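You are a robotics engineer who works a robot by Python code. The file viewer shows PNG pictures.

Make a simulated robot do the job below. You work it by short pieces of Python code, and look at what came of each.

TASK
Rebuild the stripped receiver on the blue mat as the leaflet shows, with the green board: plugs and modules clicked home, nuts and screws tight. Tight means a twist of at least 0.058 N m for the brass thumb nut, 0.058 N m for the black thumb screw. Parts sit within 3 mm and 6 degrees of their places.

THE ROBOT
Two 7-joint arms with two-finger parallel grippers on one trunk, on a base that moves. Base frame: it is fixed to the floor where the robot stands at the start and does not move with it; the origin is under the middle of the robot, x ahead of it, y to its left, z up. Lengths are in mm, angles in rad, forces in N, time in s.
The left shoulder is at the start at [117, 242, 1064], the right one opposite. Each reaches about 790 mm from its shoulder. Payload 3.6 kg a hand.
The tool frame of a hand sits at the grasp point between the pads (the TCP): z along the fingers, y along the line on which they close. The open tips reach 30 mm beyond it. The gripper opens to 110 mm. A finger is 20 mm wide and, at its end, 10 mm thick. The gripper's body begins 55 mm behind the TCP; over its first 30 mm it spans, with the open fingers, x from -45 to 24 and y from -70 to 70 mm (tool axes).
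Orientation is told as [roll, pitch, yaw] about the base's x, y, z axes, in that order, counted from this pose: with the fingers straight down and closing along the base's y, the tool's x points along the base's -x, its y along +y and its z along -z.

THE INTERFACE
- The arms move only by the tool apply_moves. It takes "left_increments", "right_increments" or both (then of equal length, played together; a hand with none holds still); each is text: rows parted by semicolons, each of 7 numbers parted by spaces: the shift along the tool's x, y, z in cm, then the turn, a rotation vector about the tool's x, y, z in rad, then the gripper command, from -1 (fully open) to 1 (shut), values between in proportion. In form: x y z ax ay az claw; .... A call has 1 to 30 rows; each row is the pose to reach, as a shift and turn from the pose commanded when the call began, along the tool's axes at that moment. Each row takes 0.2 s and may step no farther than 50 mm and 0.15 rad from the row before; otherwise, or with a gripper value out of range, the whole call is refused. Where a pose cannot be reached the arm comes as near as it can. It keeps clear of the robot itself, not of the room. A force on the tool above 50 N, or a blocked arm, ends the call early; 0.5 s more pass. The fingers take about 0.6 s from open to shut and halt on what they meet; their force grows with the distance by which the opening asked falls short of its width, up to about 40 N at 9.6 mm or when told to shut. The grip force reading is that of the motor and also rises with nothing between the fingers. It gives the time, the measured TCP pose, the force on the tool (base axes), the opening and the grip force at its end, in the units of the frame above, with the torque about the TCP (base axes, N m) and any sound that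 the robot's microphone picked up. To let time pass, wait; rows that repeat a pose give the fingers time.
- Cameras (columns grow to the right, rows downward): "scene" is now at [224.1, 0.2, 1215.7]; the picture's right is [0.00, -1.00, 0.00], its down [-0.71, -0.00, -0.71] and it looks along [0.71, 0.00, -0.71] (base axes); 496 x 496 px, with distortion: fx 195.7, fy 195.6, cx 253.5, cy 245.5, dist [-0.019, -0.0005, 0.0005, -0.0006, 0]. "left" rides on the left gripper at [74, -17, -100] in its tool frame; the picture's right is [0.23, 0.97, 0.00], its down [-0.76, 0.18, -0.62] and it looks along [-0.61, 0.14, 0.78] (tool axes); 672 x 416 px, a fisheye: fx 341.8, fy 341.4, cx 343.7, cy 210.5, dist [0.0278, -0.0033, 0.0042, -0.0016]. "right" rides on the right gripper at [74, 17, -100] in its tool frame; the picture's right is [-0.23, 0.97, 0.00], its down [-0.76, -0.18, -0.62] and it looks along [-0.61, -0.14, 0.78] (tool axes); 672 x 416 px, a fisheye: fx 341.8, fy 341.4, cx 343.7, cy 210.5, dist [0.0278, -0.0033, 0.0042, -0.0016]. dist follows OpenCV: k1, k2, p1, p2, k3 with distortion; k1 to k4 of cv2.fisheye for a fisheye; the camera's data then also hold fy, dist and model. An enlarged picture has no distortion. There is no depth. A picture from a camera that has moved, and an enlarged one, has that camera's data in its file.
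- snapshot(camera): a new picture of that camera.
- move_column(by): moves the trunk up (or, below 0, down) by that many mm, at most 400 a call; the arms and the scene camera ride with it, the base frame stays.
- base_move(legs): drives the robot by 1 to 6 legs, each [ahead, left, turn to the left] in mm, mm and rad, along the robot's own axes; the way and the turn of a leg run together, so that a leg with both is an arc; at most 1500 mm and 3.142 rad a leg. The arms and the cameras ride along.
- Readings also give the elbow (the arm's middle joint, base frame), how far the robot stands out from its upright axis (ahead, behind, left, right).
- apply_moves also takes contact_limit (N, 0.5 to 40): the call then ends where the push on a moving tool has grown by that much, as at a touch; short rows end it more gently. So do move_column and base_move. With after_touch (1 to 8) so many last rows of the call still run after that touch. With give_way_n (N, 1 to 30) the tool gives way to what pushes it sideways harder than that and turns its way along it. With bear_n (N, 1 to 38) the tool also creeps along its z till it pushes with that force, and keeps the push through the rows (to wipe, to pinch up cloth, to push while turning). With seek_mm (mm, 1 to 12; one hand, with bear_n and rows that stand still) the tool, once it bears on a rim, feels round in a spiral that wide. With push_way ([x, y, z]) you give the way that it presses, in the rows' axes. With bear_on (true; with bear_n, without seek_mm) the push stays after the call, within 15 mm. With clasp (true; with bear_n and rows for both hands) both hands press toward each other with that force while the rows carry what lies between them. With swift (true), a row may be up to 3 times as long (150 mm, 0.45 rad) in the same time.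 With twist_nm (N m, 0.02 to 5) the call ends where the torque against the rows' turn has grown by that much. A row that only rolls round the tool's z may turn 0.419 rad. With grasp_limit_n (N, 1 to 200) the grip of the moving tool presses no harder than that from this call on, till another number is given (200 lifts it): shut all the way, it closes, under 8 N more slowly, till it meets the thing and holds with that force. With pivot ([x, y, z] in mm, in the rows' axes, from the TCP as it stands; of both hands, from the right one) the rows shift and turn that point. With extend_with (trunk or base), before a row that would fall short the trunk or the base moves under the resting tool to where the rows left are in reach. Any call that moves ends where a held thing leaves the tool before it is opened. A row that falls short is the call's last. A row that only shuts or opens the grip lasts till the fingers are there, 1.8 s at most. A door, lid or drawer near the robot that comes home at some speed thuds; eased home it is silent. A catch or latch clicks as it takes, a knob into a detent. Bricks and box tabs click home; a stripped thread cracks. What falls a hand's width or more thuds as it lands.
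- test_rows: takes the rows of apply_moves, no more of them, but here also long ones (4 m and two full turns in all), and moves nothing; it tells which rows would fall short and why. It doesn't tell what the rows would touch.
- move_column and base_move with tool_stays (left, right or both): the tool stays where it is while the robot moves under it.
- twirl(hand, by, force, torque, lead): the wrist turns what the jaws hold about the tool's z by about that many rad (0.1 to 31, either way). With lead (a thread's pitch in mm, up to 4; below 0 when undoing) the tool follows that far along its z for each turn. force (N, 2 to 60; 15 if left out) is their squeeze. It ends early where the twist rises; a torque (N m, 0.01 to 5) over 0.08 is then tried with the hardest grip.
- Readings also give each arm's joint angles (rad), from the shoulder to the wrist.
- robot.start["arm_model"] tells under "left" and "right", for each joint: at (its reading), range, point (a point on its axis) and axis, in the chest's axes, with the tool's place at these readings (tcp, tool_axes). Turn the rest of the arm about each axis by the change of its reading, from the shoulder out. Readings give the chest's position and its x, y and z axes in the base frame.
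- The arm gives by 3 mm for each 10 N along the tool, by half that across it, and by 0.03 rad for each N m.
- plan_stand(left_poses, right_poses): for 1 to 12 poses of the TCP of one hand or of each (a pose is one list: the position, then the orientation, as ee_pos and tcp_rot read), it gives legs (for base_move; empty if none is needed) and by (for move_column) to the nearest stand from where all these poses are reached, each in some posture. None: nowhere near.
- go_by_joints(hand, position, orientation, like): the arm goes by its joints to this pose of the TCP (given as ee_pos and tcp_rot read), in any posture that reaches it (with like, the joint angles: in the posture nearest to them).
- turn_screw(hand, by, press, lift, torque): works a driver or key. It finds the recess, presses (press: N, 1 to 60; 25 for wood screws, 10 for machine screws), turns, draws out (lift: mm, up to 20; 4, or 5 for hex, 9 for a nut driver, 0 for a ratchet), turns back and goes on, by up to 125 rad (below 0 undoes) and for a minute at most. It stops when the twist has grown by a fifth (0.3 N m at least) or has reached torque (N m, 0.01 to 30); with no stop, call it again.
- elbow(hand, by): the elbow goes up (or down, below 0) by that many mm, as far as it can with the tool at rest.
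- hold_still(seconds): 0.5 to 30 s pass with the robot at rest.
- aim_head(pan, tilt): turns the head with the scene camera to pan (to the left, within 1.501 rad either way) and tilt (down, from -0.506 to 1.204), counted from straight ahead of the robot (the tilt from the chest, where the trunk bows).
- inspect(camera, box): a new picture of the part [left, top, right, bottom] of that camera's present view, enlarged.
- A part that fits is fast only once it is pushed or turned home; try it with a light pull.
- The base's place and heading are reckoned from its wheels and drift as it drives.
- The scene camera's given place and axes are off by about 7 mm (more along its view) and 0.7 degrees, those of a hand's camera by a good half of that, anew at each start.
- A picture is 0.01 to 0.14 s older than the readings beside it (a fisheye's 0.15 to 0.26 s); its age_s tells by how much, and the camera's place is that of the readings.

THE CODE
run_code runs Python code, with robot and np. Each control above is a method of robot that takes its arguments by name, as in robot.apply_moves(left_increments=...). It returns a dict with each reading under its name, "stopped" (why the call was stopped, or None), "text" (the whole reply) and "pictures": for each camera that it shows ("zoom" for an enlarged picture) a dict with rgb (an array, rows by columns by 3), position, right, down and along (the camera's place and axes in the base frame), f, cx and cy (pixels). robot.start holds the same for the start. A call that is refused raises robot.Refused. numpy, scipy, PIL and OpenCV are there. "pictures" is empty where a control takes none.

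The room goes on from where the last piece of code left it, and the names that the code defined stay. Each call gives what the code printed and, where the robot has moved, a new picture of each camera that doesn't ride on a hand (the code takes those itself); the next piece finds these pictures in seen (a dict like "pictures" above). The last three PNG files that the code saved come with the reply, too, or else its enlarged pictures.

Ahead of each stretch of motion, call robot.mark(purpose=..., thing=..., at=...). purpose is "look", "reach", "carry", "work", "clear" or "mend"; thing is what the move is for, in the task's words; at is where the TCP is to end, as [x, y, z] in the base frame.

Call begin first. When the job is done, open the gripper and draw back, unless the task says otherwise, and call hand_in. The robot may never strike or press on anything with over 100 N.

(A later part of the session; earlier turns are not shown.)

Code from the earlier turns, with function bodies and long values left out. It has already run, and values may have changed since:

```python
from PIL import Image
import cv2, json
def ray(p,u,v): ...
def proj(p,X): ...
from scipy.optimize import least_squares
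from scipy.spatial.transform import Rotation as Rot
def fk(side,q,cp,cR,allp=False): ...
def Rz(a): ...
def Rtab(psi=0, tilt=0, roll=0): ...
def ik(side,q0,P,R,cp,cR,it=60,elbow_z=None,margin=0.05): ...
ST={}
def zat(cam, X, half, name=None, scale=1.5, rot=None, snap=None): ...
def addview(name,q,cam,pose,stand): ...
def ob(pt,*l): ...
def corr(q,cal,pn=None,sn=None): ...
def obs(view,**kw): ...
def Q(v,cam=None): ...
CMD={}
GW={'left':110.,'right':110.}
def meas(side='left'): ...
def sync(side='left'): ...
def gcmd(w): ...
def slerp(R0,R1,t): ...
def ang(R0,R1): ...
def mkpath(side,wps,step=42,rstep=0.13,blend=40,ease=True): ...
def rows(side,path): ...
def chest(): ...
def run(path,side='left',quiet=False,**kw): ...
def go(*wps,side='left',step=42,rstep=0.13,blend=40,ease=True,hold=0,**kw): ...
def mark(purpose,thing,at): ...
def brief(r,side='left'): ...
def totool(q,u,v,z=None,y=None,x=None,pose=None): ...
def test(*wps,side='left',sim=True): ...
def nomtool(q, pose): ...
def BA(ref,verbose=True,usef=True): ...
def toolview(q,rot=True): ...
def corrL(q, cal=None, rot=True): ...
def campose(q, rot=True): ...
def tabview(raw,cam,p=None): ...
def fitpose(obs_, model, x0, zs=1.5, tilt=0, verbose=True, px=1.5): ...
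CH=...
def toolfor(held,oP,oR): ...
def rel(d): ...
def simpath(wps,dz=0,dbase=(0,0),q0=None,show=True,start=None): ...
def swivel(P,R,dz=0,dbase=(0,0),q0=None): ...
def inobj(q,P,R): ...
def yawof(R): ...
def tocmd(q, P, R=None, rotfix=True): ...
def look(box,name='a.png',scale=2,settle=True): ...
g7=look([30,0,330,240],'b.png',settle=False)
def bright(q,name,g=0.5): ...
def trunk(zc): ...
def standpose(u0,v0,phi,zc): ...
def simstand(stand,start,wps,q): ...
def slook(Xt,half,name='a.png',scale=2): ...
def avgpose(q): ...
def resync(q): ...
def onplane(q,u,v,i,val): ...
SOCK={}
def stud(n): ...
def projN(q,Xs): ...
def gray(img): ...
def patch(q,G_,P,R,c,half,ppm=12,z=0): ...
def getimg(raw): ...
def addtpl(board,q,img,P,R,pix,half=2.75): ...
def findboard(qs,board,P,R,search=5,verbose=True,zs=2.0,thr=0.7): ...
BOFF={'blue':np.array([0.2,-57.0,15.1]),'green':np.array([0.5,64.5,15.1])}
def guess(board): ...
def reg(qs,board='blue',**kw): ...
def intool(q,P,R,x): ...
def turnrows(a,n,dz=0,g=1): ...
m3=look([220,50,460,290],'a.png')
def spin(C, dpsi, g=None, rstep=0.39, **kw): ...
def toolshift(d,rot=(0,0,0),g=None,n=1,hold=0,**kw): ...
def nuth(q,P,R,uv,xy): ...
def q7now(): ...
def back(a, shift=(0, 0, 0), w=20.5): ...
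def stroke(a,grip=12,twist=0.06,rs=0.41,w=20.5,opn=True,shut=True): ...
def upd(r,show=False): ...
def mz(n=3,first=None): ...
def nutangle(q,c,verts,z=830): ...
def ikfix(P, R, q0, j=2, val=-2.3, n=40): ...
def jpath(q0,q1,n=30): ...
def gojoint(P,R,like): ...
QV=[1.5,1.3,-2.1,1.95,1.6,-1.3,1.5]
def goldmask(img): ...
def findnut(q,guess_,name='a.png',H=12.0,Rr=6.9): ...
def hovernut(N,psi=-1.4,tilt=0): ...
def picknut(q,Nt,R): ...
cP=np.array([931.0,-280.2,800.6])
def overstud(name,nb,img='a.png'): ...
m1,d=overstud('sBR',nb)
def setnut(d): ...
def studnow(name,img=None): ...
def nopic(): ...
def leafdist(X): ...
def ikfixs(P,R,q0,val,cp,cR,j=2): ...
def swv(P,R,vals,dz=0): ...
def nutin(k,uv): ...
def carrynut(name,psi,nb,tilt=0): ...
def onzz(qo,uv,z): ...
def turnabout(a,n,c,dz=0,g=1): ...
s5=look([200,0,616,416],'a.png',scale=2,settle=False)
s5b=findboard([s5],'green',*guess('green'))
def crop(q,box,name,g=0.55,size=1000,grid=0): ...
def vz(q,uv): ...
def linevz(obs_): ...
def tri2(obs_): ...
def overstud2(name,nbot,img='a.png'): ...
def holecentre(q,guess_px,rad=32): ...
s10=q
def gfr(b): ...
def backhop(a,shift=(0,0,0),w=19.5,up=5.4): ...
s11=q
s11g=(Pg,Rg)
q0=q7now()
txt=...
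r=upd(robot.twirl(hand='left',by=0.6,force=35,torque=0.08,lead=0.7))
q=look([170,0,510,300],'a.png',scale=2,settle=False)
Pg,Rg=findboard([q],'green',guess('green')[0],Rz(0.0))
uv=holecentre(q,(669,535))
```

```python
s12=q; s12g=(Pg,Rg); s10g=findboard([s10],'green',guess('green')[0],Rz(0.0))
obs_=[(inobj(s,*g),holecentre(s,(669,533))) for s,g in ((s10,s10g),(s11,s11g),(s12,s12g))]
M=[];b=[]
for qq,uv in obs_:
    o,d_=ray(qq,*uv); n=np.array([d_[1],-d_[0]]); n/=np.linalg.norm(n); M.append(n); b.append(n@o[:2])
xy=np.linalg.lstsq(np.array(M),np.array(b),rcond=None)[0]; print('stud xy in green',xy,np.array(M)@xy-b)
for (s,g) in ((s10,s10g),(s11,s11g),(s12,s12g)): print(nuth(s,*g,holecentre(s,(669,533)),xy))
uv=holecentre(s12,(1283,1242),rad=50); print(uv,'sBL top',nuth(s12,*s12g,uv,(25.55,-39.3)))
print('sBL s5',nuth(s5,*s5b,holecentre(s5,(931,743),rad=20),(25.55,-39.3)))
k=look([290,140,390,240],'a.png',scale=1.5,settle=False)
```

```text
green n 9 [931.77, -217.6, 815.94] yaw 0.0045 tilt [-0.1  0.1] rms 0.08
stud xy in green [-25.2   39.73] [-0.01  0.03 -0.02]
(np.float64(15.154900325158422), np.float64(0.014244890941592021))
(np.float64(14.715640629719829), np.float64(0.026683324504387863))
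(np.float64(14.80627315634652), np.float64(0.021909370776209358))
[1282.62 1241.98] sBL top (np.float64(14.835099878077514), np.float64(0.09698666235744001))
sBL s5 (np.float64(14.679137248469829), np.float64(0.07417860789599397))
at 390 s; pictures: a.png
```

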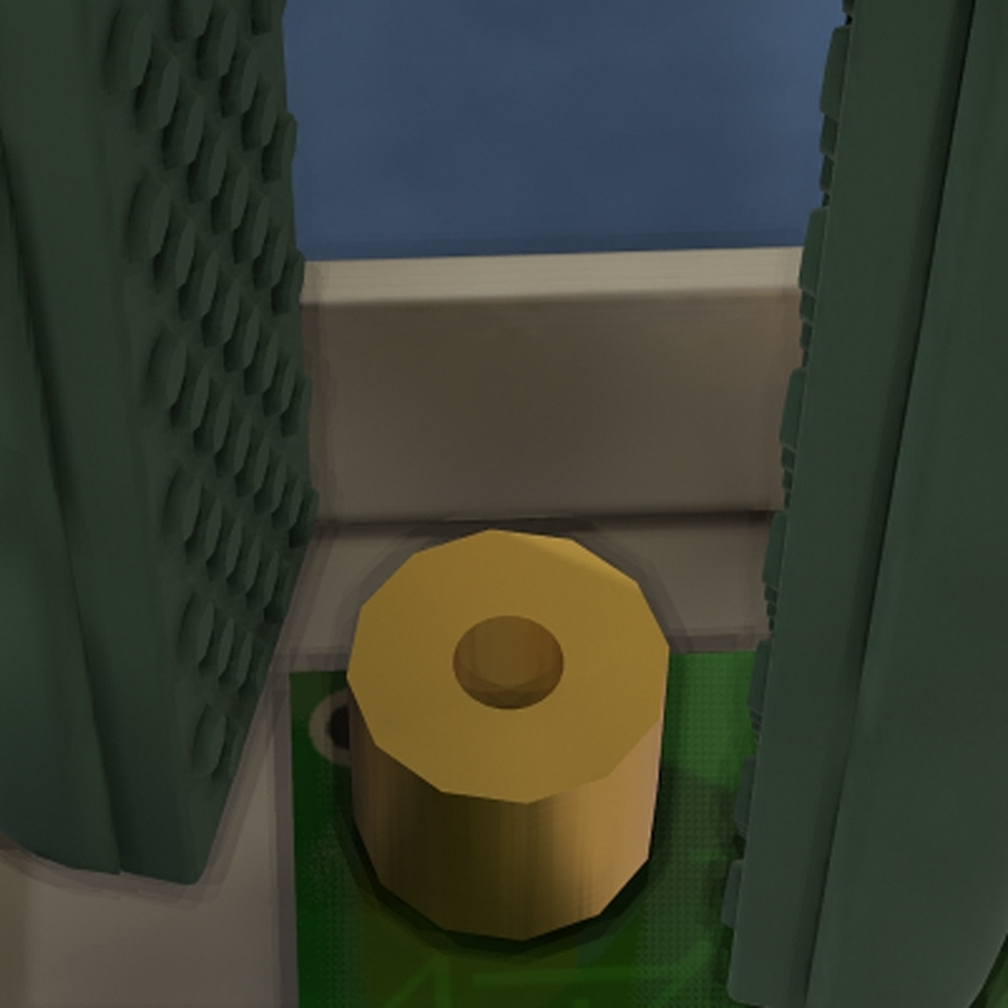

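```python
resync(s12)
X=s12g[0]+s12g[1]@[25.55,-39.3,14.7]; G,_=tocmd(s12,X+[0,0,23.3]); R=Rtab(1.15)
mark('mend','brass thumb nut',G)
r=go((rel([0,0,24]),None,23),(G+[0,0,24],R),(G+[0,0,9],),step=25,blend=10)
q=look([170,0,510,300],'a.png',scale=2); resync(q); Pg,Rg=findboard([q],'green',guess('green')[0],Rz(0.0)); t=intool(q,Pg,Rg,[25.55,-39.3,14.7]); print(t)
Pb,Rb=findboard([q],'blue',*guess('blue')); print('green in blue',Rb.T@(Pg-Pb),yawof(Rg)-yawof(Rb)); s13=q; s13b=(Pb,Rb); s13g=(Pg,Rg); nopic()
```

```text
t 391.6 stop: None | P [958.0, -257.2, 863.4] rpy [0.0, -0.001, 1.152] F [-0.0, 0.2, -0.2] M [0.02, -0.01, 0.01] w 22.3 gf 0.1
   q [0.44, 1.59, -1.22, 1.24, 2.19, -0.91, 2.09] elbow [ 780. -142. 1254.] cmd [ 957.8 -256.5  863.1]
green n 5 [932.17, -217.75, 816.11] yaw 0.0006 tilt [0.3 0.1] rms 0.18
[ 0.55  0.05 31.85]
blue n 11 [930.05, -338.48, 815.76] yaw -0.0172 tilt [-0.   0.1] rms 0.07
green in blue [  0.04 120.76   0.35] 0.01783682371811004
at 392 s; pictures: scene, a.png, n.png
```

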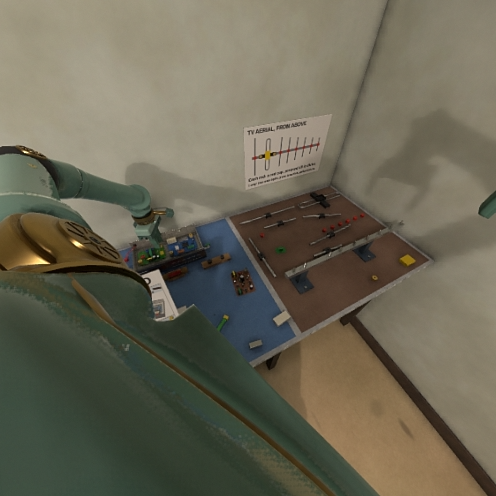

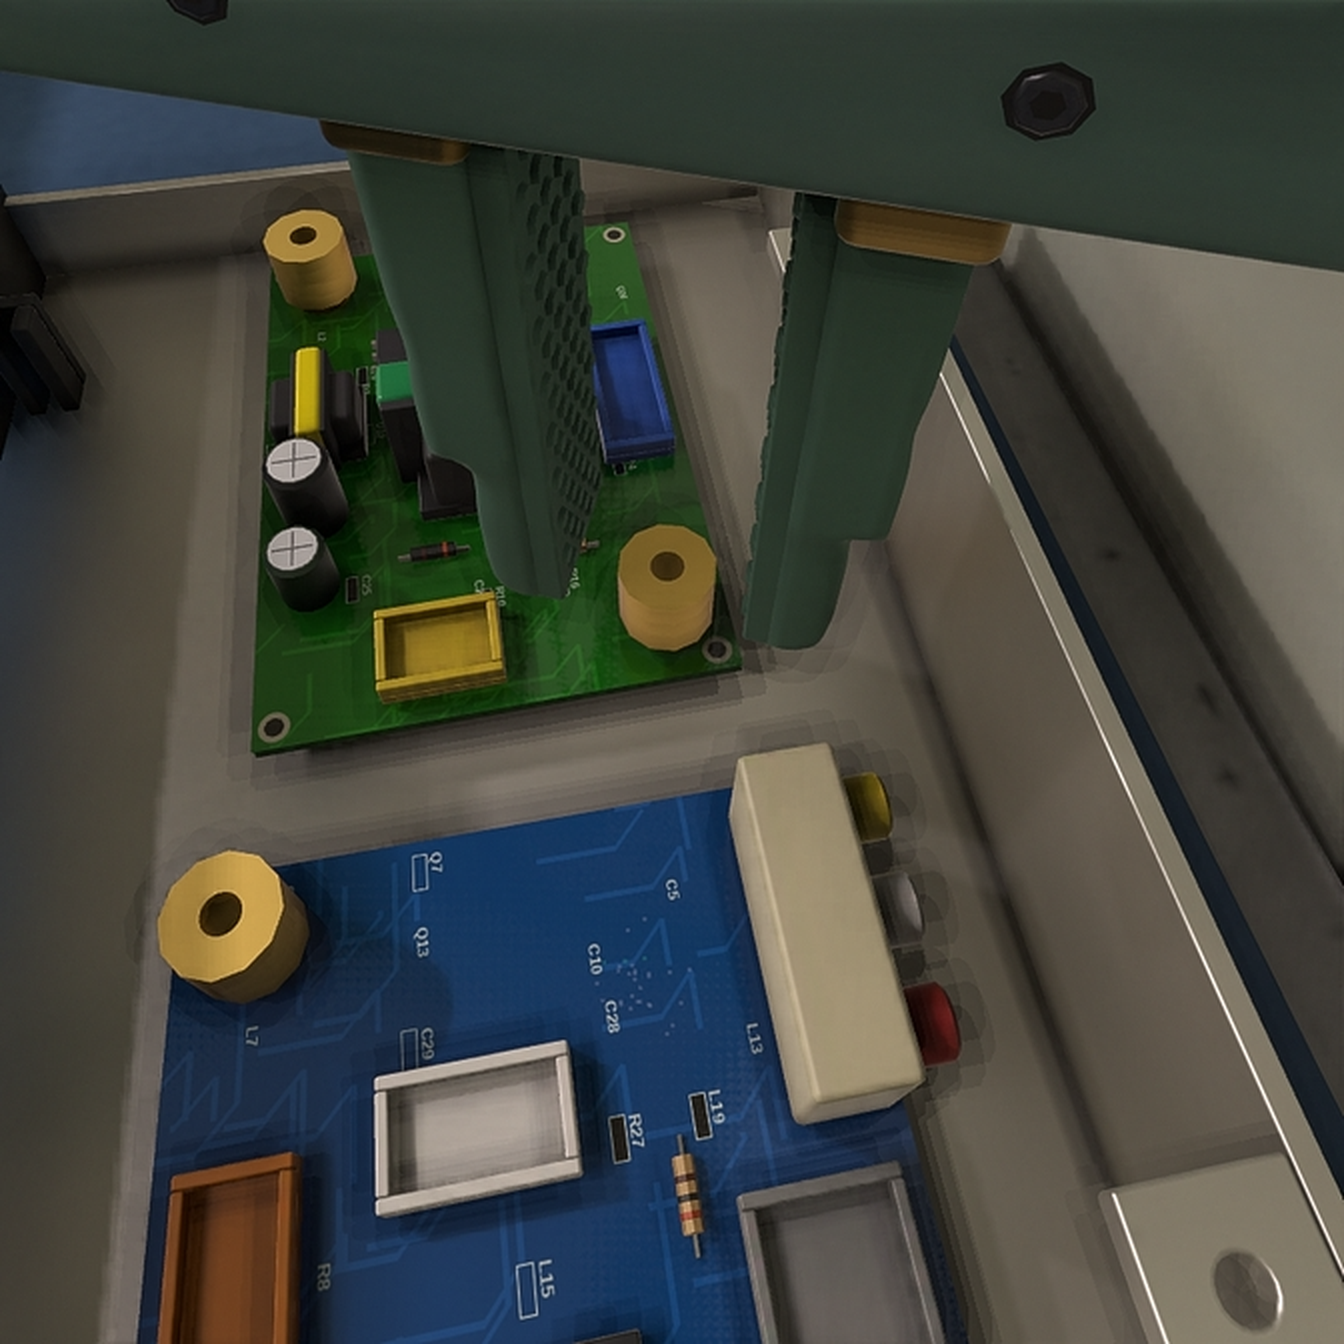

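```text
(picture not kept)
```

```python
r=toolshift((0.5,0.05,8.6),g=21,quiet=True)
r=upd(robot.twirl(hand='left',by=0.6,force=35,torque=0.08,lead=0.7)); sync(); GW['left']=r['left_gripper_width']; brief(r)
GOFF=(Rb.T@(Pg-Pb)*[1,1,0],yawof(Rg)-yawof(Rb))
m0=slook((498,-546,810),32,'a.png',scale=1.5)
```

```text
t 403.2 stop: the twist at the wrist rose to the torque asked for | P [958.6, -258.6, 854.9] rpy [0.003, 0.002, 0.936] F [0.2, 0.0, 1.0] M [-0.0, 0.02, 0.03] w 21.4 gf 0.1
   q [0.43, 1.56, -1.2, 1.21, 2.19, -0.91, 1.86] elbow [ 779. -148. 1243.] cmd [ 958.6 -258.6  854.9]
   > fingers rolled: 0.035
   > strokes: 2
   > stopped: the twist at the wrist rose to the torque asked for
at 403 s; pictures: scene, a.png
```

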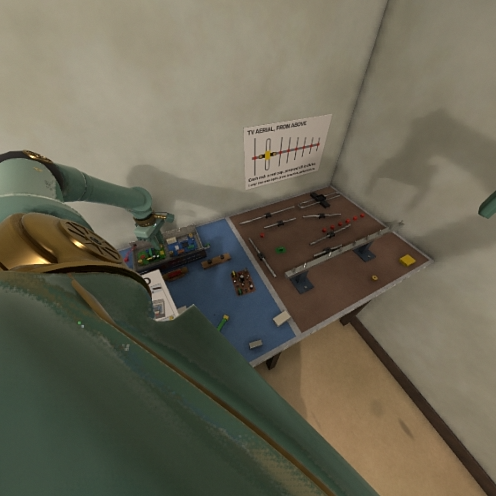

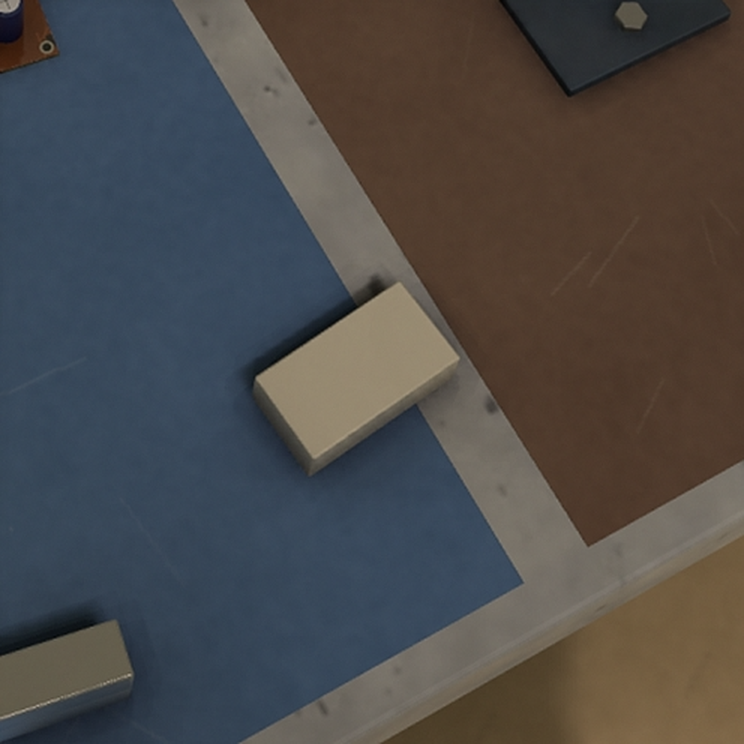

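```python
VS={k:v for k,v in globals().items() if isinstance(v,dict) and 'img' in v and 'position' in v}
bay=cP+np.array([-66,-77,12])
for k_,v in VS.items():
    try:
        uv=proj(v,bay); dist=np.linalg.norm(v['position']-bay); ok=(0<uv[0]<v['img'].shape[1]) and (0<uv[1]<v['img'].shape[0]) and (bay-v['position'])@v['along']>0
        if ok: print(k_,v['img'].shape[:2],uv.round(0),'dist',round(dist),'cam',v['position'].round(0),'px/mm %.1f'%np.linalg.norm(proj(v,bay+[0,1,0])-uv))
    except Exception as e: pass
X=[onzz(m0,np.array(p),812) for p in ((255,378),(401,282),(460,358),(313,458))]; print(np.round(X,1),np.mean(X,0),np.linalg.norm(X[0]-X[1]),np.linalg.norm(X[1]-X[2]),np.arctan2(*(X[0]-X[1]+X[3]-X[2])[1::-1])-np.pi/2)
print(CH); print(SOCK); print(BOFF)
```

```text
g7 (1344, 1344) [ 855. 1094.] dist 208 cam [ 877. -233.  980.] px/mm 8.4
h1 (1344, 1344) [1020.  758.] dist 265 cam [ 817. -385. 1071.] px/mm 4.5
m1 (1344, 1344) [105. 462.] dist 210 cam [ 971. -457.  964.] px/mm 5.2
sm (992, 992) [939. 551.] dist 811 cam [ 324. -364. 1417.] px/mm 6.2
m2 (1344, 1344) [1073.  296.] dist 201 cam [ 882. -216.  955.] px/mm 6.3
m3 (1344, 1344) [155. 363.] dist 198 cam [ 974. -276.  956.] px/mm 8.5
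m7 (1344, 1344) [426. 231.] dist 208 cam [ 961. -242.  957.] px/mm 7.1
s2 (1344, 1344) [892. 103.] dist 255 cam [ 985. -185.  957.] px/mm 3.3
s2w (1344, 1344) [701. 435.] dist 255 cam [ 985. -185.  957.] px/mm 2.4
[[ 504.7 -520.   812. ]
 [ 510.  -569.7  812. ]
 [ 484.9 -572.6  812. ]
 [ 479.6 -523.1  812. ]] [ 494.81 -546.34  812.  ] 49.97441602635154 25.275676608403323 0.10609107791021177
{'sFL': (-26, 103, 23.3), 'padFL': (-26, 25, 13.5), 'padBL': (26, 103, 13.5), 'sBL': (26, 25, 23.3), 'sFR': (-32, -11, 23.3), 'padFR': (-32, -101, 13.5), 'padBR': (32, -11, 13.5), 'sBR': (32, -101, 23.3), 'tabL': (57, 60, 52.2), 'tabR': (57, -60, 52.2)}
{'orange': array([[-25.76,  22.87,   4.76],
       [-25.76,  -1.02,   4.64],
       [-38.2 ,  -1.08,   3.93],
       [-38.47,  22.94,   4.17]]), 'green': array([[-19.98, -17.36,   4.45],
       [-20.15, -43.28,   4.24],
       [-31.62, -43.36,   3.84],
       [-32.04, -16.97,   4.33]]), 'white': array([[  5.4 ,  28.68,   3.49],
       [  5.28,  15.28,   3.67],
       [-17.16,  15.6 ,   4.11],
       [-17.04,  28.58,   2.85]]), 'black': array([[  9.63,   1.68,   4.25],
       [  8.61, -23.92,   4.61],
       [-16.73, -24.14,   3.75],
       [-16.74,   2.03,   3.85]]), 'can': array([[ 38.56,  10.5 ,   4.89],
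       [ 39.04, -29.31,   4.76],
       [ 21.93, -29.2 ,   3.89],
       [ 22.05,  10.67,   2.82]])}
{'blue': array([  0.2, -56.3,  15.1]), 'green': array([ 0.5, 64.5, 15.1])}
at 403 s; pictures: none, as the robot has not moved
```

```python
fa=crop(g7,(500,800,1200,1344),'a.png',0.5,1000); fb=crop(m1,(0,250,400,750),'b.png',0.45,1000); fc=crop(m3,(0,150,500,650),'c.png',0.45,1000)
```

```text
a.png origin (500, 800) scale 1.429
b.png origin (0, 250) scale 2.0
c.png origin (0, 150) scale 2.0
at 403 s; pictures: a.png, b.png, c.png
```

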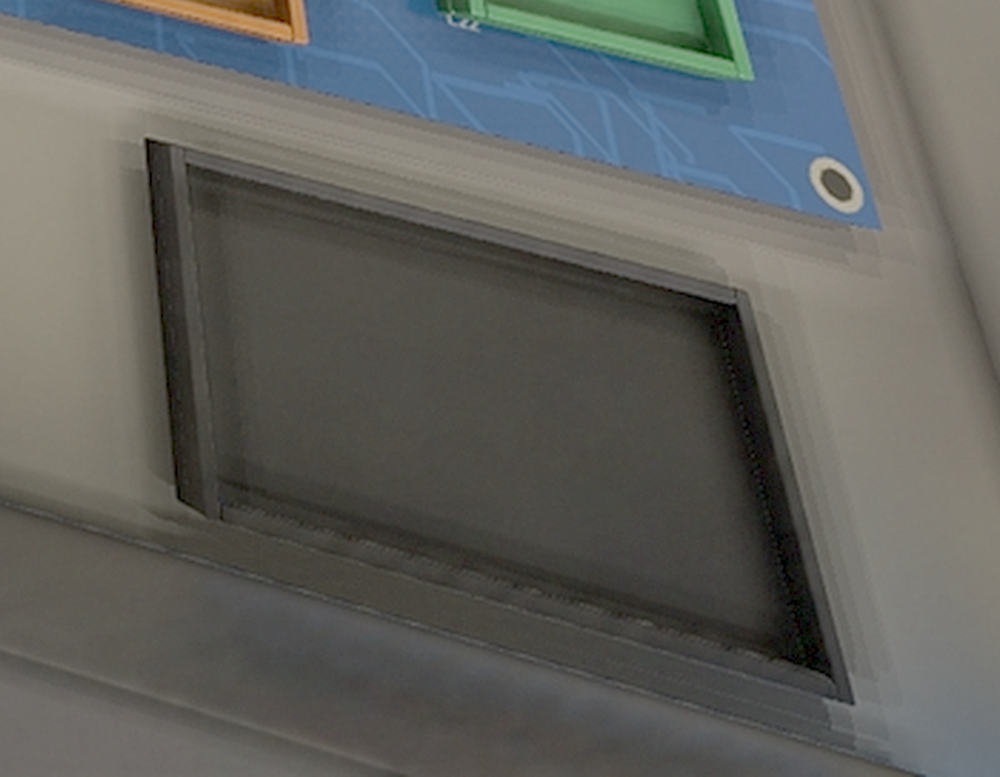

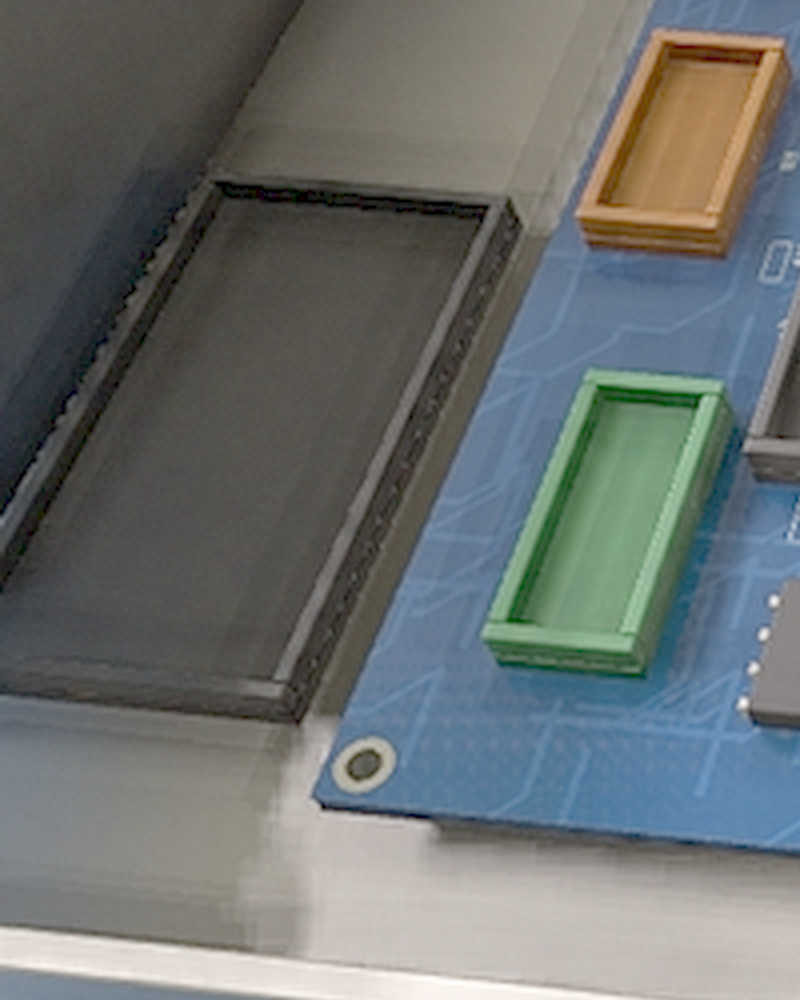

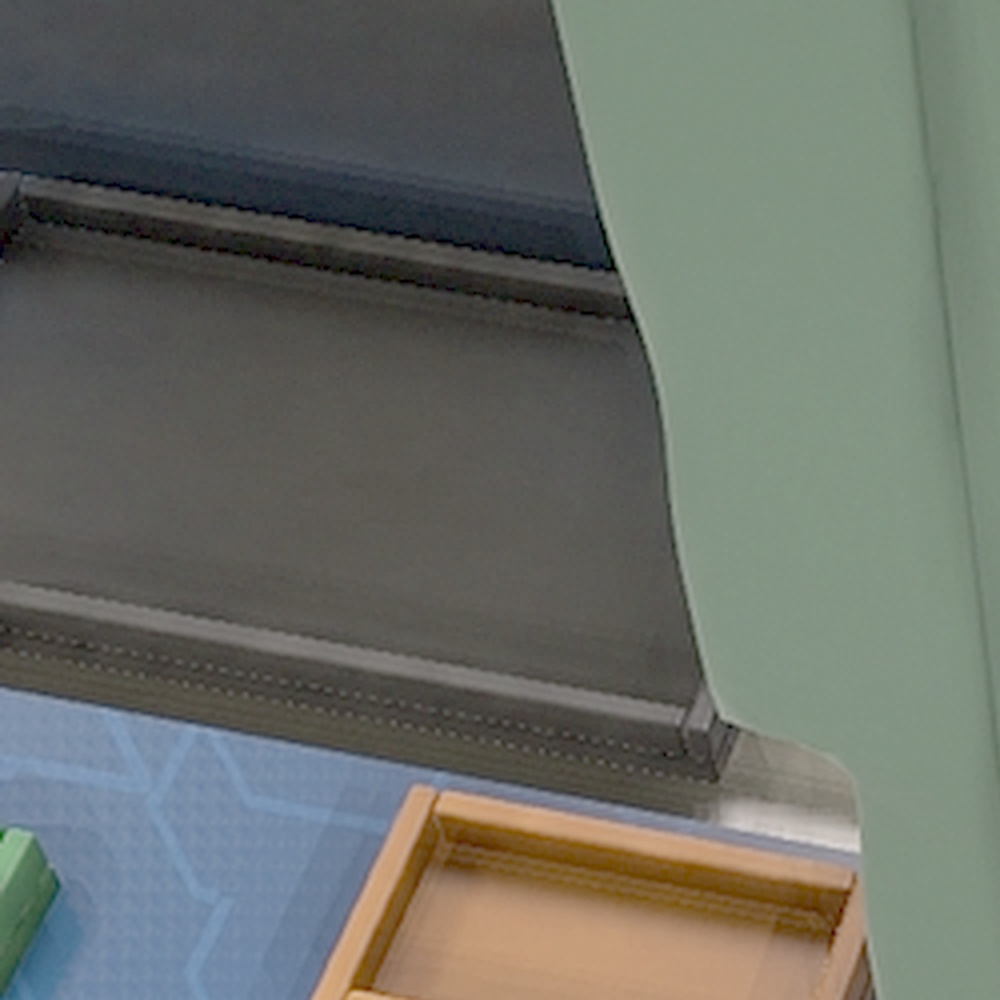

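```python
def rect(x):  # cu,cv,su,sv,z -> corners BL,BR,FR,FL
    return {'BL':np.array([x[0]+x[2]/2,x[1]+x[3]/2,x[4]]),'BR':np.array([x[0]+x[2]/2,x[1]-x[3]/2,x[4]]),'FR':np.array([x[0]-x[2]/2,x[1]-x[3]/2,x[4]]),'FL':np.array([x[0]-x[2]/2,x[1]+x[3]/2,x[4]])}
def fitrect(obs_,x0,zs=5):
    def f(x):
        c=rect(x); return np.r_[np.concatenate([proj(q,c[k])-uv for q,d in obs_ for k,uv in d.items()]),(x[4]-x0[4])/zs]
    s=least_squares(f,np.array(x0,float)); print('rect',s.x.round(2),'res',s.fun[:-1].round(1)); return s.x
G7=inobj(g7,*findboard([g7],'blue',*guess('blue'),search=7)); M1=inobj(m1,*findboard([m1],'blue',*guess('blue'),search=7)); M3=inobj(m3,*findboard([m3],'blue',*guess('blue'),search=7))
BAY=fitrect([(G7,{'BL':fa(168,146),'BR':fa(747,292),'FR':fa(853,703),'FL':fa(205,517)}),(M1,{'BL':fb(510,197),'FL':fb(212,180),'BR':fb(297,697)})],[-65,-20,30,54,-3])
print(proj(M3,rect(BAY)['BL']),fc(713,733))
print('foot',tri2([(G7,fa(146,139)),(M1,fb(523,232))]), 'inner BL',tri2([(G7,fa(184,163)),(M1,fb(490,208))]))
for uv in ((0,497),(850,752)): print('panel foot',onzz(G7,fa(*uv),-9).round(1))
```

```text
blue n 19 [930.68, -337.1, 816.84] yaw 0.0027 tilt [-0.6 -0.3] rms 0.15
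blue n 6 [931.8, -337.19, 816.88] yaw -0.0040 tilt [0.7 0.1] rms 0.24
blue n 9 [930.46, -337.28, 817.43] yaw -0.0005 tilt [-0.1  0.2] rms 0.10
rect [-64.72 -18.38  29.66  53.39  -4.83] res [ 1.3 -2.7 -1.9 -1.3 -0.9  0.7  0.6 -1.2  0.9  1.3 -0.9 -2.9 -6.8  1.2]
[350.88 519.19] [356.25 516.25]
foot (array([-50.08,   8.18,  -9.34]), [0.0, 0.0]) inner BL (array([-51.5 ,   7.07,  -4.82]), [0.07, 0.07])
panel foot [-83.4  25.   -9. ]
panel foot [-83.6 -47.6  -9. ]
at 403 s; pictures: none, as the robot has not moved
```

```python
cp,cR=chest(); q0=np.array(ST['left_joint angles']); qL,*_=ik('left',q0,rel([-15,-25,115]),CMD['left'][1],cp,cR)
MOD=np.array([496.,-546.3,813]); RM=Rtab(0.106-np.pi); WM=MOD+[0,0,23.5+45]
for val in (-1.4,-1.6,-1.9):
    qe,e=ikfixs(WM,RM,np.array([1,0.8,val,1.9,1,-1.3,0.4]),val,cp,cR); print(e); jpath(qL,qe)
    tr=[fk('left',qL+(qe-qL)*t,cp,cR)[0].round(0).tolist() for t in np.linspace(0,1,11)]; print(tr)
```

```text
3.481336167522033e-15
 joints: arm clear 85 hand clear 111 zmin 806 umax 1010 mid [[830.0, -347.0, 884.0], [703.0, -423.0, 843.0], [598.0, -488.0, 846.0]] end elbow [ 715. -358. 1096.] [ 0.93  0.69 -1.4   2.04  1.54 -1.87  0.07]
[[944.0, -284.0, 970.0], [897.0, -309.0, 928.0], [850.0, -335.0, 895.0], [803.0, -363.0, 871.0], [756.0, -390.0, 854.0], [710.0, -418.0, 844.0], [666.0, -445.0, 840.0], [623.0, -472.0, 843.0], [580.0, -499.0, 850.0], [538.0, -524.0, 863.0], [496.0, -546.0, 882.0]]
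1.0022442487160393e-14
 joints: arm clear 110 hand clear 115 zmin 807 umax 1010 mid [[830.0, -350.0, 882.0], [700.0, -431.0, 843.0], [594.0, -496.0, 849.0]] end elbow [ 724. -378. 1128.] [ 1.1   0.7  -1.6   2.04  1.53 -1.71  0.08]
[[944.0, -284.0, 970.0], [898.0, -309.0, 927.0], [850.0, -338.0, 894.0], [802.0, -367.0, 869.0], [754.0, -397.0, 853.0], [708.0, -427.0, 844.0], [663.0, -455.0, 842.0], [619.0, -481.0, 845.0], [577.0, -506.0, 853.0], [536.0, -527.0, 865.0], [496.0, -546.0, 881.0]]
2.6679551361478326e-15
 joints: arm clear 134 hand clear 123 zmin 807 umax 1010 mid [[826.0, -358.0, 877.0], [687.0, -451.0, 842.0], [580.0, -511.0, 853.0]] end elbow [ 727. -409. 1177.] [ 1.35  0.66 -1.9   2.04  1.52 -1.47  0.09]
[[944.0, -284.0, 970.0], [897.0, -312.0, 924.0], [847.0, -344.0, 889.0], [796.0, -379.0, 864.0], [745.0, -413.0, 849.0], [696.0, -445.0, 842.0], [648.0, -474.0, 842.0], [604.0, -499.0, 848.0], [564.0, -519.0, 857.0], [528.0, -535.0, 868.0], [496.0, -546.0, 881.0]]
at 403 s; pictures: none, as the robot has not moved
```

```python
W3=np.array([735,-420,950.]); R3=Rtab(-1.5)
for val in (-1.6,-2.0):
    qe,e=ikfixs(W3,R3,np.array(QV),val,cp,cR); jpath(qL,qe)
    simpath([((560,-525,925),Rtab(-2.8)),(WM,RM),(MOD+[0,0,23.5],)],q0=qe,start=(W3,R3))
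simpath([(rel([-15,-25,85]),),(W3,R3),((560,-525,925),Rtab(-2.8)),(WM,RM),(MOD+[0,0,23.5],)])
```

```text
joints: arm clear 166 hand clear 75 zmin 902 umax 1010 mid [[887.0, -314.0, 945.0], [826.0, -353.0, 933.0], [778.0, -388.0, 936.0]] end elbow [ 782. -156. 1250.] [ 1.24  1.55 -1.6   2.15  1.72 -1.43  0.76]
 sim: err 0.0 0.00 q [1.07, 0.66, -1.69, 1.93, 1.41, -1.56, 0.01] elbow [ 716. -381. 1117.] d 390 clear 107 107
 joints: arm clear 167 hand clear 75 zmin 896 umax 1010 mid [[885.0, -310.0, 941.0], [822.0, -352.0, 928.0], [774.0, -388.0, 933.0]] end elbow [ 782. -158. 1253.] [ 1.63  1.55 -2.    2.15  1.71 -1.42  0.76]
 sim: err 0.0 0.00 q [1.32, 0.6, -2.01, 1.93, 1.42, -1.32, 0.05] elbow [ 715. -419. 1165.] d 390 clear 150 150
 sim: err 0.0 0.00 q [0.66, 0.62, -1.18, 1.93, 1.38, -1.93, -0.07] elbow [ 684. -327. 1045.] d 390 clear 33 33
at 403 s; pictures: none, as the robot has not moved
```

```python
mark('reach','cream module',MOD+[0,0,23.5])
go((rel([0,0,32]),None,23),(rel([-15,-25,100]),None,45),quiet=True)
qe,e=ikfixs(W3,R3,np.array(QV),-2.0,*chest())
r=gojoint(W3,R3,qe)
w=[((560,-525,925),Rtab(-2.8),62),(MOD+[0,0,23.5+32],RM,62)]
qq=simpath(w+[(MOD+[0,0,23.5],)])
if qq[2]<-1.5:
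    r=go(*w)
    m10=look([170,0,510,300],'a.png',scale=2); resync(m10)
```

```text
t 406.6 stop: None | P [736.0, -420.3, 950.1] rpy [0.003, 0.002, -1.502] F [0.1, -0.9, -0.3] M [-0.03, -0.02, -0.02] w 45.6 gf 0.0
   q [1.01, 1.55, -1.37, 2.16, 1.71, -1.44, 0.77] elbow [ 784. -158. 1247.] cmd [ 735. -420.  950.]
 sim: err 0.0 0.00 q [0.92, 0.67, -1.5, 1.93, 1.4, -1.7, -0.02] elbow [ 708. -360. 1090.] d 390 clear 81 81
t 409.5 stop: None | P [495.7, -546.5, 869.1] rpy [-0.002, 0.0, -3.042] F [-0.5, 0.7, 0.3] M [-0.02, -0.03, 0.04] w 61.5 gf 0.1
   q [0.97, 0.68, -1.49, 2.01, 1.5, -1.78, 0.05] elbow [ 717. -363. 1097.] cmd [ 496.  -546.3  868.5]
at 410 s; pictures: scene, a.png
```

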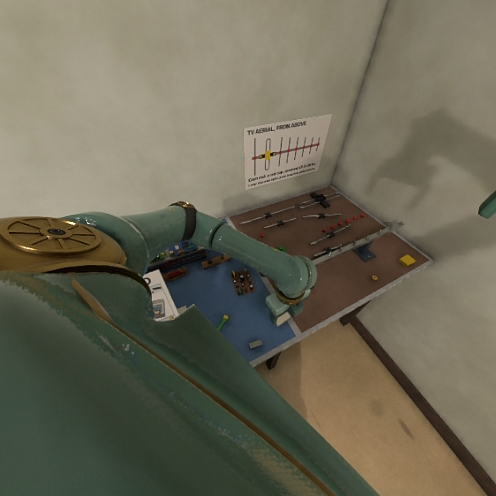

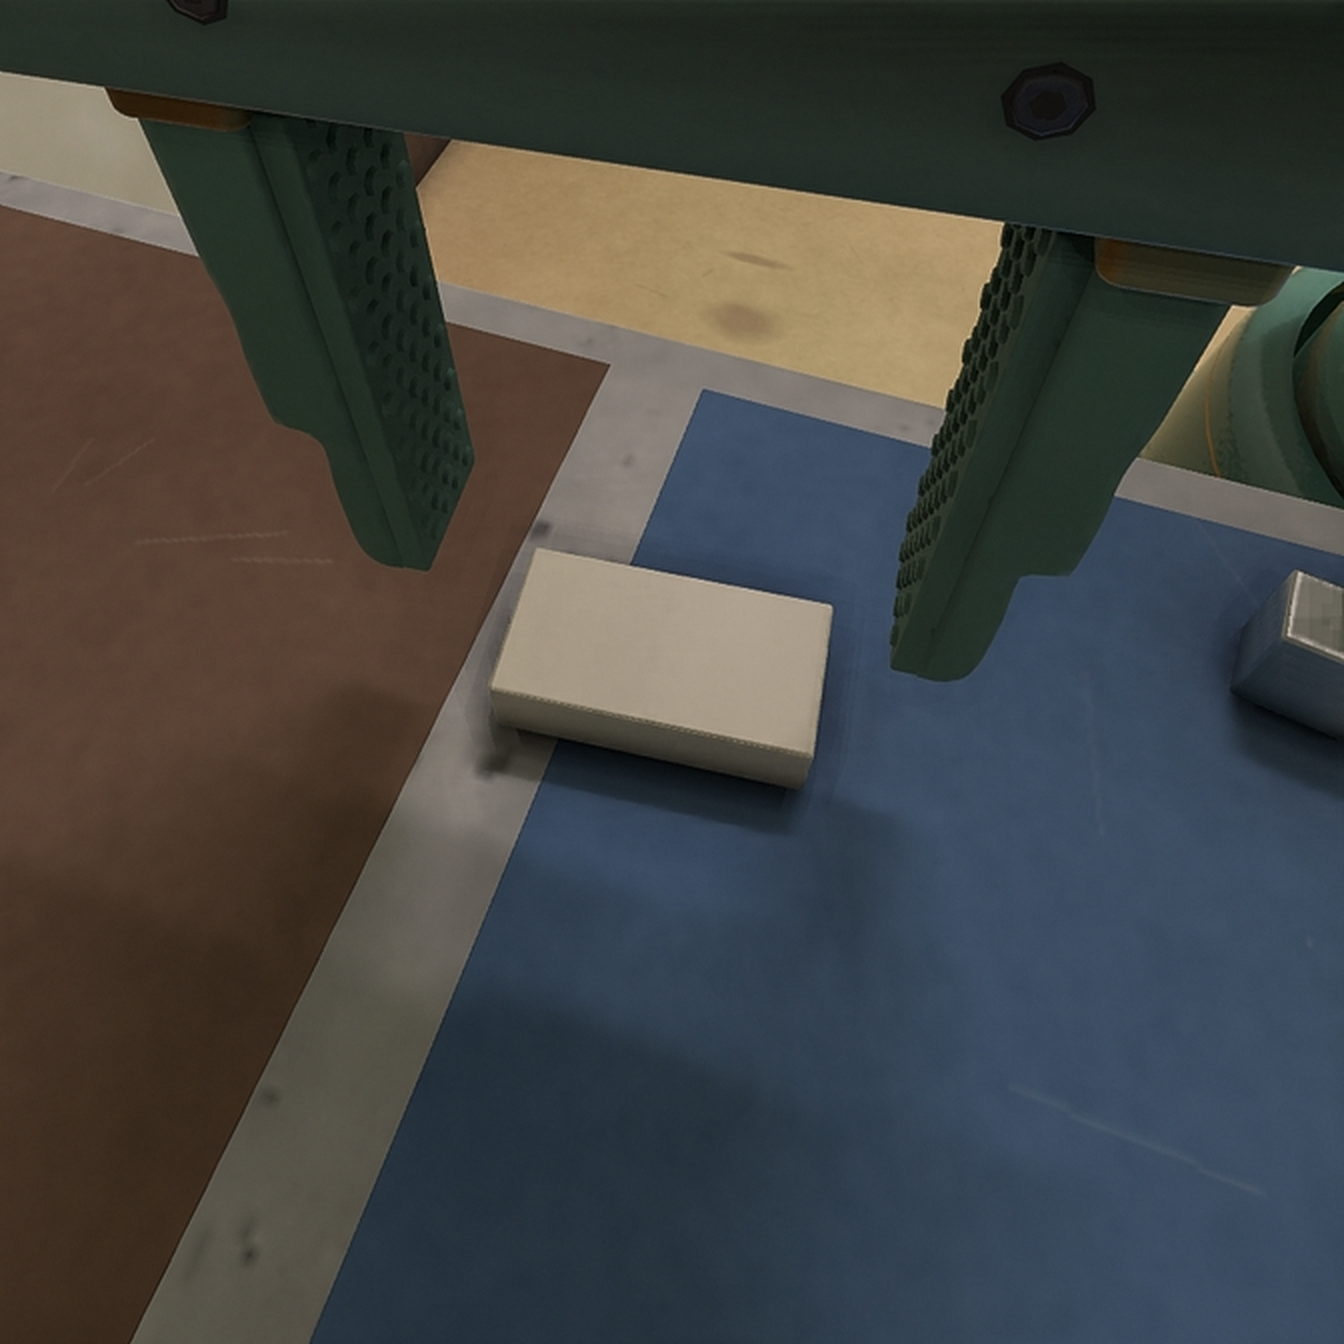

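```python
from scipy.ndimage import map_coordinates
def fingerboxes(w,m=1.0):
    o=[]
    for s in (1,-1):
        for (z0,z1,t) in ((14,30+m*0.5,10.5),(-60,16,19)):
            ys=sorted([s*(w/2-0.3),s*(w/2+1+t+m)]); o.append((np.array([-10-m,ys[0],z0]),np.array([10+m,ys[1],z1])))
    o.append((np.array([-45,-72,-110.]),np.array([26,72,-54.])))
    return o
def hidden(q,X,extra=(),m=1.0):
    Pt,Rt=q['pose']; c=Rt.T@(q['position']-Pt); x=(X-Pt)@Rt; d=x-c; h=np.zeros(len(X),bool)
    for lo,hi in fingerboxes(q['w']+0.8,m):
        t0=(lo-c)/d; t1=(hi-c)/d; a=np.minimum(t0,t1).max(1); b=np.maximum(t0,t1).min(1); h|=(a<b)&(a<0.995)&(b>0)
    for Pe,Re,lo,hi in extra:
        c2=Re.T@(q['position']-Pe); d2=(X-Pe)@Re-c2; t0=(np.array(lo)-c2)/d2; t1=(np.array(hi)-c2)/d2; a=np.minimum(t0,t1).max(1); b=np.maximum(t0,t1).min(1); h|=(a<b)&(a<0.995)&(b>0)
    return h
def boxedges(cam,dims,which='all',zlo=0):
    # visible edges of a box (origin: middle of its underside); cam in the box's frame
    hs=np.array([dims[0]/2,dims[1]/2,dims[2]/2]); c=cam-[0,0,hs[2]]; E=[]
    for ax_ in range(3):
        i,j=[k for k in range(3) if k!=ax_]
        for si in (1,-1):
            for sj in (1,-1):
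                vi=si*c[i]>hs[i]; vj=sj*c[j]>hs[j]
                if not(vi or vj): continue
                if which=='sil' and vi and vj: continue
                a=np.zeros(3); a[i]=si; a[j]=sj; b=a.copy(); a[ax_]=-1; b[ax_]=1
                if which=='top' and not(a[2]==1 and b[2]==1): continue
                if which=='nobottom' and a[2]==-1 and b[2]==-1: continue
                E.append((a,b,vi and vj))
    return E
def edgepeak(F,uv,n,Rr):
    s=np.arange(-Rr-2,Rr+2.01,0.5); pts=uv[:,None,:]+s[None,:,None]*n[:,None,:]; t=np.c_[-n[:,1],n[:,0]]
    pr=sum(np.stack([map_coordinates(F[...,c],[pts[...,1]+k*t[:,1:2],pts[...,0]+k*t[:,0:1]],order=1,mode='nearest') for c in range(3)],-1) for k in(-3,-1.5,0,1.5,3))/5
    g=np.linalg.norm(pr[:,4:]-pr[:,:-4],axis=-1); ss=s[2:-2]; gw=g*np.exp(-0.5*(ss/(Rr*0.9))**2); k=np.clip(gw[:,1:-1].argmax(1)+1,1,len(ss)-2); r=np.arange(len(k))
    den=g[r,k-1]-2*g[r,k]+g[r,k+1]; d=np.clip(np.where(den<-1e-9,0.5*(g[r,k-1]-g[r,k+1])/np.minimum(den,-1e-9),0),-1,1)
    return ss[k]+d*0.5,g[r,k]
def fitbox(qs,P,R,dims,sig=(3,3,0.3,0.001,0.001,0.2),dsig=(0.01,0.01,0.01),which='all',rads=(14,7,3,3),name='a.png',extra=(),verbose=True,bev=0.15,pad=60):
    if isinstance(qs,dict): qs=[qs]
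    Fs=[cv2.GaussianBlur(np.sqrt(q['img'].astype(np.float32)/255),(0,0),0.9) for q in qs]; P=np.array(P,float); x=np.zeros(9); sg=np.r_[sig,dsig]; dims=np.array(dims,float)
    def un(x): return P+x[:3],Rot.from_rotvec(x[3:6]).as_matrix()@R,dims+x[6:]
    def pts(U,S,x):
        p,r,d=un(x); return p+((U*(d/2-S[:,None]))+[0,0,d[2]/2])@r.T
    for Rr in rads:
        p,r,d=un(x); M=[]
        for q,F in zip(qs,Fs):
            U=[];U2=[];W=[];S=[]
            for a,b,inner in boxedges(r.T@(q['position']-p),d,which):
                L=np.linalg.norm((b-a)*d/2); n=max(3,int(L/1.0)); m=min(0.3,1.2/L)
                for t in np.linspace(m,1-m,n): U.append(a+(b-a)*t); U2.append(a+(b-a)*(t+.01)); W.append(0.4 if inner else 1); S.append(bev)
            U,U2,W,S=map(np.array,(U,U2,W,S)); X=pts(U,S,x); uv=projN(q,X); t=projN(q,pts(U2,S,x))-uv; t/=np.linalg.norm(t,axis=1)[:,None]; n=np.c_[-t[:,1],t[:,0]]
            ok=(uv>8).all(1)&(uv<F.shape[0]-8).all(1)
            if 'w' in q: ok&=~hidden(q,X,extra)
            off,g=edgepeak(F,uv,n,Rr); ok&=g>0.02; M.append((q,U[ok],S[ok],(uv+off[:,None]*n)[ok],n[ok],(W*np.minimum(1,g/0.08))[ok]))
        f=lambda x:np.r_[np.concatenate([((projN(q,pts(U,S,x))-e)*n).sum(1)*w/1.0 for q,U,S,e,n,w in M]),3*x/sg]
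        s=least_squares(f,x,x_scale=sg,loss='cauchy',f_scale=max(1.0,Rr/3)) if False else least_squares(lambda x:(lambda v:np.r_[np.sign(v[:-9])*np.sqrt(np.log1p((v[:-9]/max(1.,Rr/3))**2))*max(1.,Rr/3),v[-9:]])(f(x)),x,x_scale=sg); x=s.x
    p,r,d=un(x); res=f(x)[:-9]
    if verbose: print('box',p.round(2).tolist(),'yaw %.4f'%yawof(r),'up',r[:2,2].round(4).tolist(),'dims',d.round(2).tolist(),'n',len(res),'med %.2f'%np.median(np.abs(res)))
    if name: drawbox(qs[0],p,r,d,name,M[0][3],pad)
    return p,r,d
def drawbox(q,p,r,d,name,dots=None,pad=60,more=()):
    E=boxedges(r.T@(q['position']-p),d); C=np.array([projN(q,p+(np.array([a,b])*np.array(d)/2+[0,0,d[2]/2])@r.T) for a,b,_ in E]); al=np.vstack([C.reshape(-1,2)]+[projN(q,m) for m in more])
    c=(al.min(0)+al.max(0))/2; h=(al.max(0)-al.min(0)).max()/2+pad; s=760/(2*h); Mx=np.array([[s,0,380-s*c[0]],[0,s,380-s*c[1]]])
    im=cv2.warpAffine((np.clip(q['img']/255.,0,1)**0.7*255).astype(np.uint8),Mx,(760,760),flags=cv2.INTER_CUBIC); tf=lambda u:tuple(np.round((u*s+Mx[:,2])*16).astype(int))
    for a,b in C: cv2.line(im,tf(a),tf(b),(255,0,255),1,cv2.LINE_AA,4)
    for m in more:
        u=projN(q,m)
        for i in range(len(u)): cv2.line(im,tf(u[i]),tf(u[(i+1)%len(u)]),(0,255,255),1,cv2.LINE_AA,4)
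    if dots is not None:
        for u in dots: cv2.circle(im,tf(u),20,(255,255,0),-1,cv2.LINE_AA,4)
    Image.fromarray(im).save(name)
X=[onzz(m10,np.array(p),812) for p in ((537,548),(833,604),(812,755),(491,689))]; c=np.mean(X,0); print(c, np.linalg.norm(X[0]-X[1]),np.linalg.norm(X[1]-X[2]))
mp,mr,md=fitbox(m10,[c[0],c[1],800.7],Rz(0.1),(26,50,11),dsig=(2,2,3))
```

```text
[ 494.61 -547.25  812.  ] 50.13648552857207 25.80649739938788
box [496.06, -546.84, 800.69] yaw 0.1150 up [-0.0, 0.0] dims [25.45, 49.56, 14.72] n 222 med 0.12
at 410 s; pictures: a.png
```

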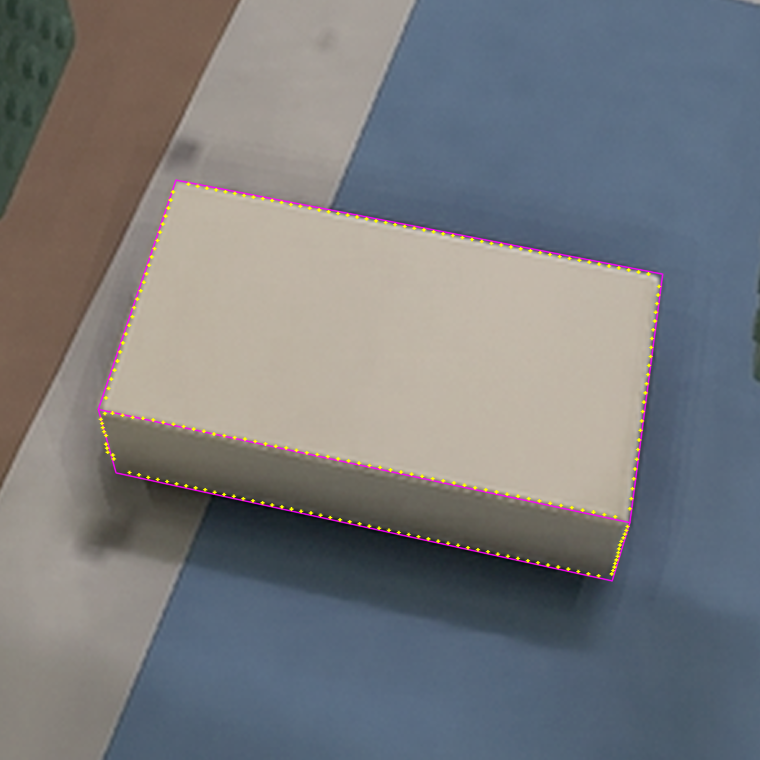

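```python
def graspat(q,p,r,d,depth,psi_off,dx=0):
    psi=yawof(r)+psi_off; return tocmd(q,p+[0,0,d[2]+30-depth]+Rtab(psi)@[dx,0,0],Rtab(psi))
def held(k,p,r): Pt,Rt=k['pose']; return Rt.T@(p-Pt),Rt.T@r
def heldnow(q,H): Pt,Rt=q['pose']; return Pt+Rt@H[0],Rt@H[1]
G,RG=graspat(m10,mp,mr,md,8,-np.pi)
go((G+[0,0,12],RG,59),(G,),step=18,blend=5,quiet=True)
r=go((None,None,0),grasp_limit_n=38,ease=False,hold=1)
k=look([200,20,480,300],None,scale=2)
# the part has not moved: first guess from the commanded step
p0=mp+(k['pose'][0]-m10['pose'][0])-(k['cmd'][0]-m10['cmd'][0])
kp,kr,kd=fitbox([k],p0,mr,md,sig=(2,2,1.0,0.01,0.01,0.05),dsig=(0.3,0.3,0.3)); H=held(k,kp,kr); print('in tool',H[0].round(2),Rot.from_matrix(H[1]@(Rtab(-np.pi).T).T).as_rotvec().round(4))
```

```text
t 412.1 stop: None | P [497.5, -546.7, 836.1] rpy [-0.001, 0.0, -3.023] F [-0.3, 1.3, 0.7] M [0.0, 0.0, 0.0] w 48.6 gf 39.9
   q [0.91, 0.67, -1.49, 1.93, 1.4, -1.71, -0.01] elbow [ 712. -360. 1090.] cmd [ 496.7 -546.5  837.4]
box [495.46, -545.59, 800.25] yaw 0.1147 up [-0.0008, 0.0012] dims [25.45, 49.64, 14.7] n 197 med 0.12
in tool [-1.04 -0.39 36.33] [-0.  0.  0.]
at 413 s; pictures: scene, a.png
```

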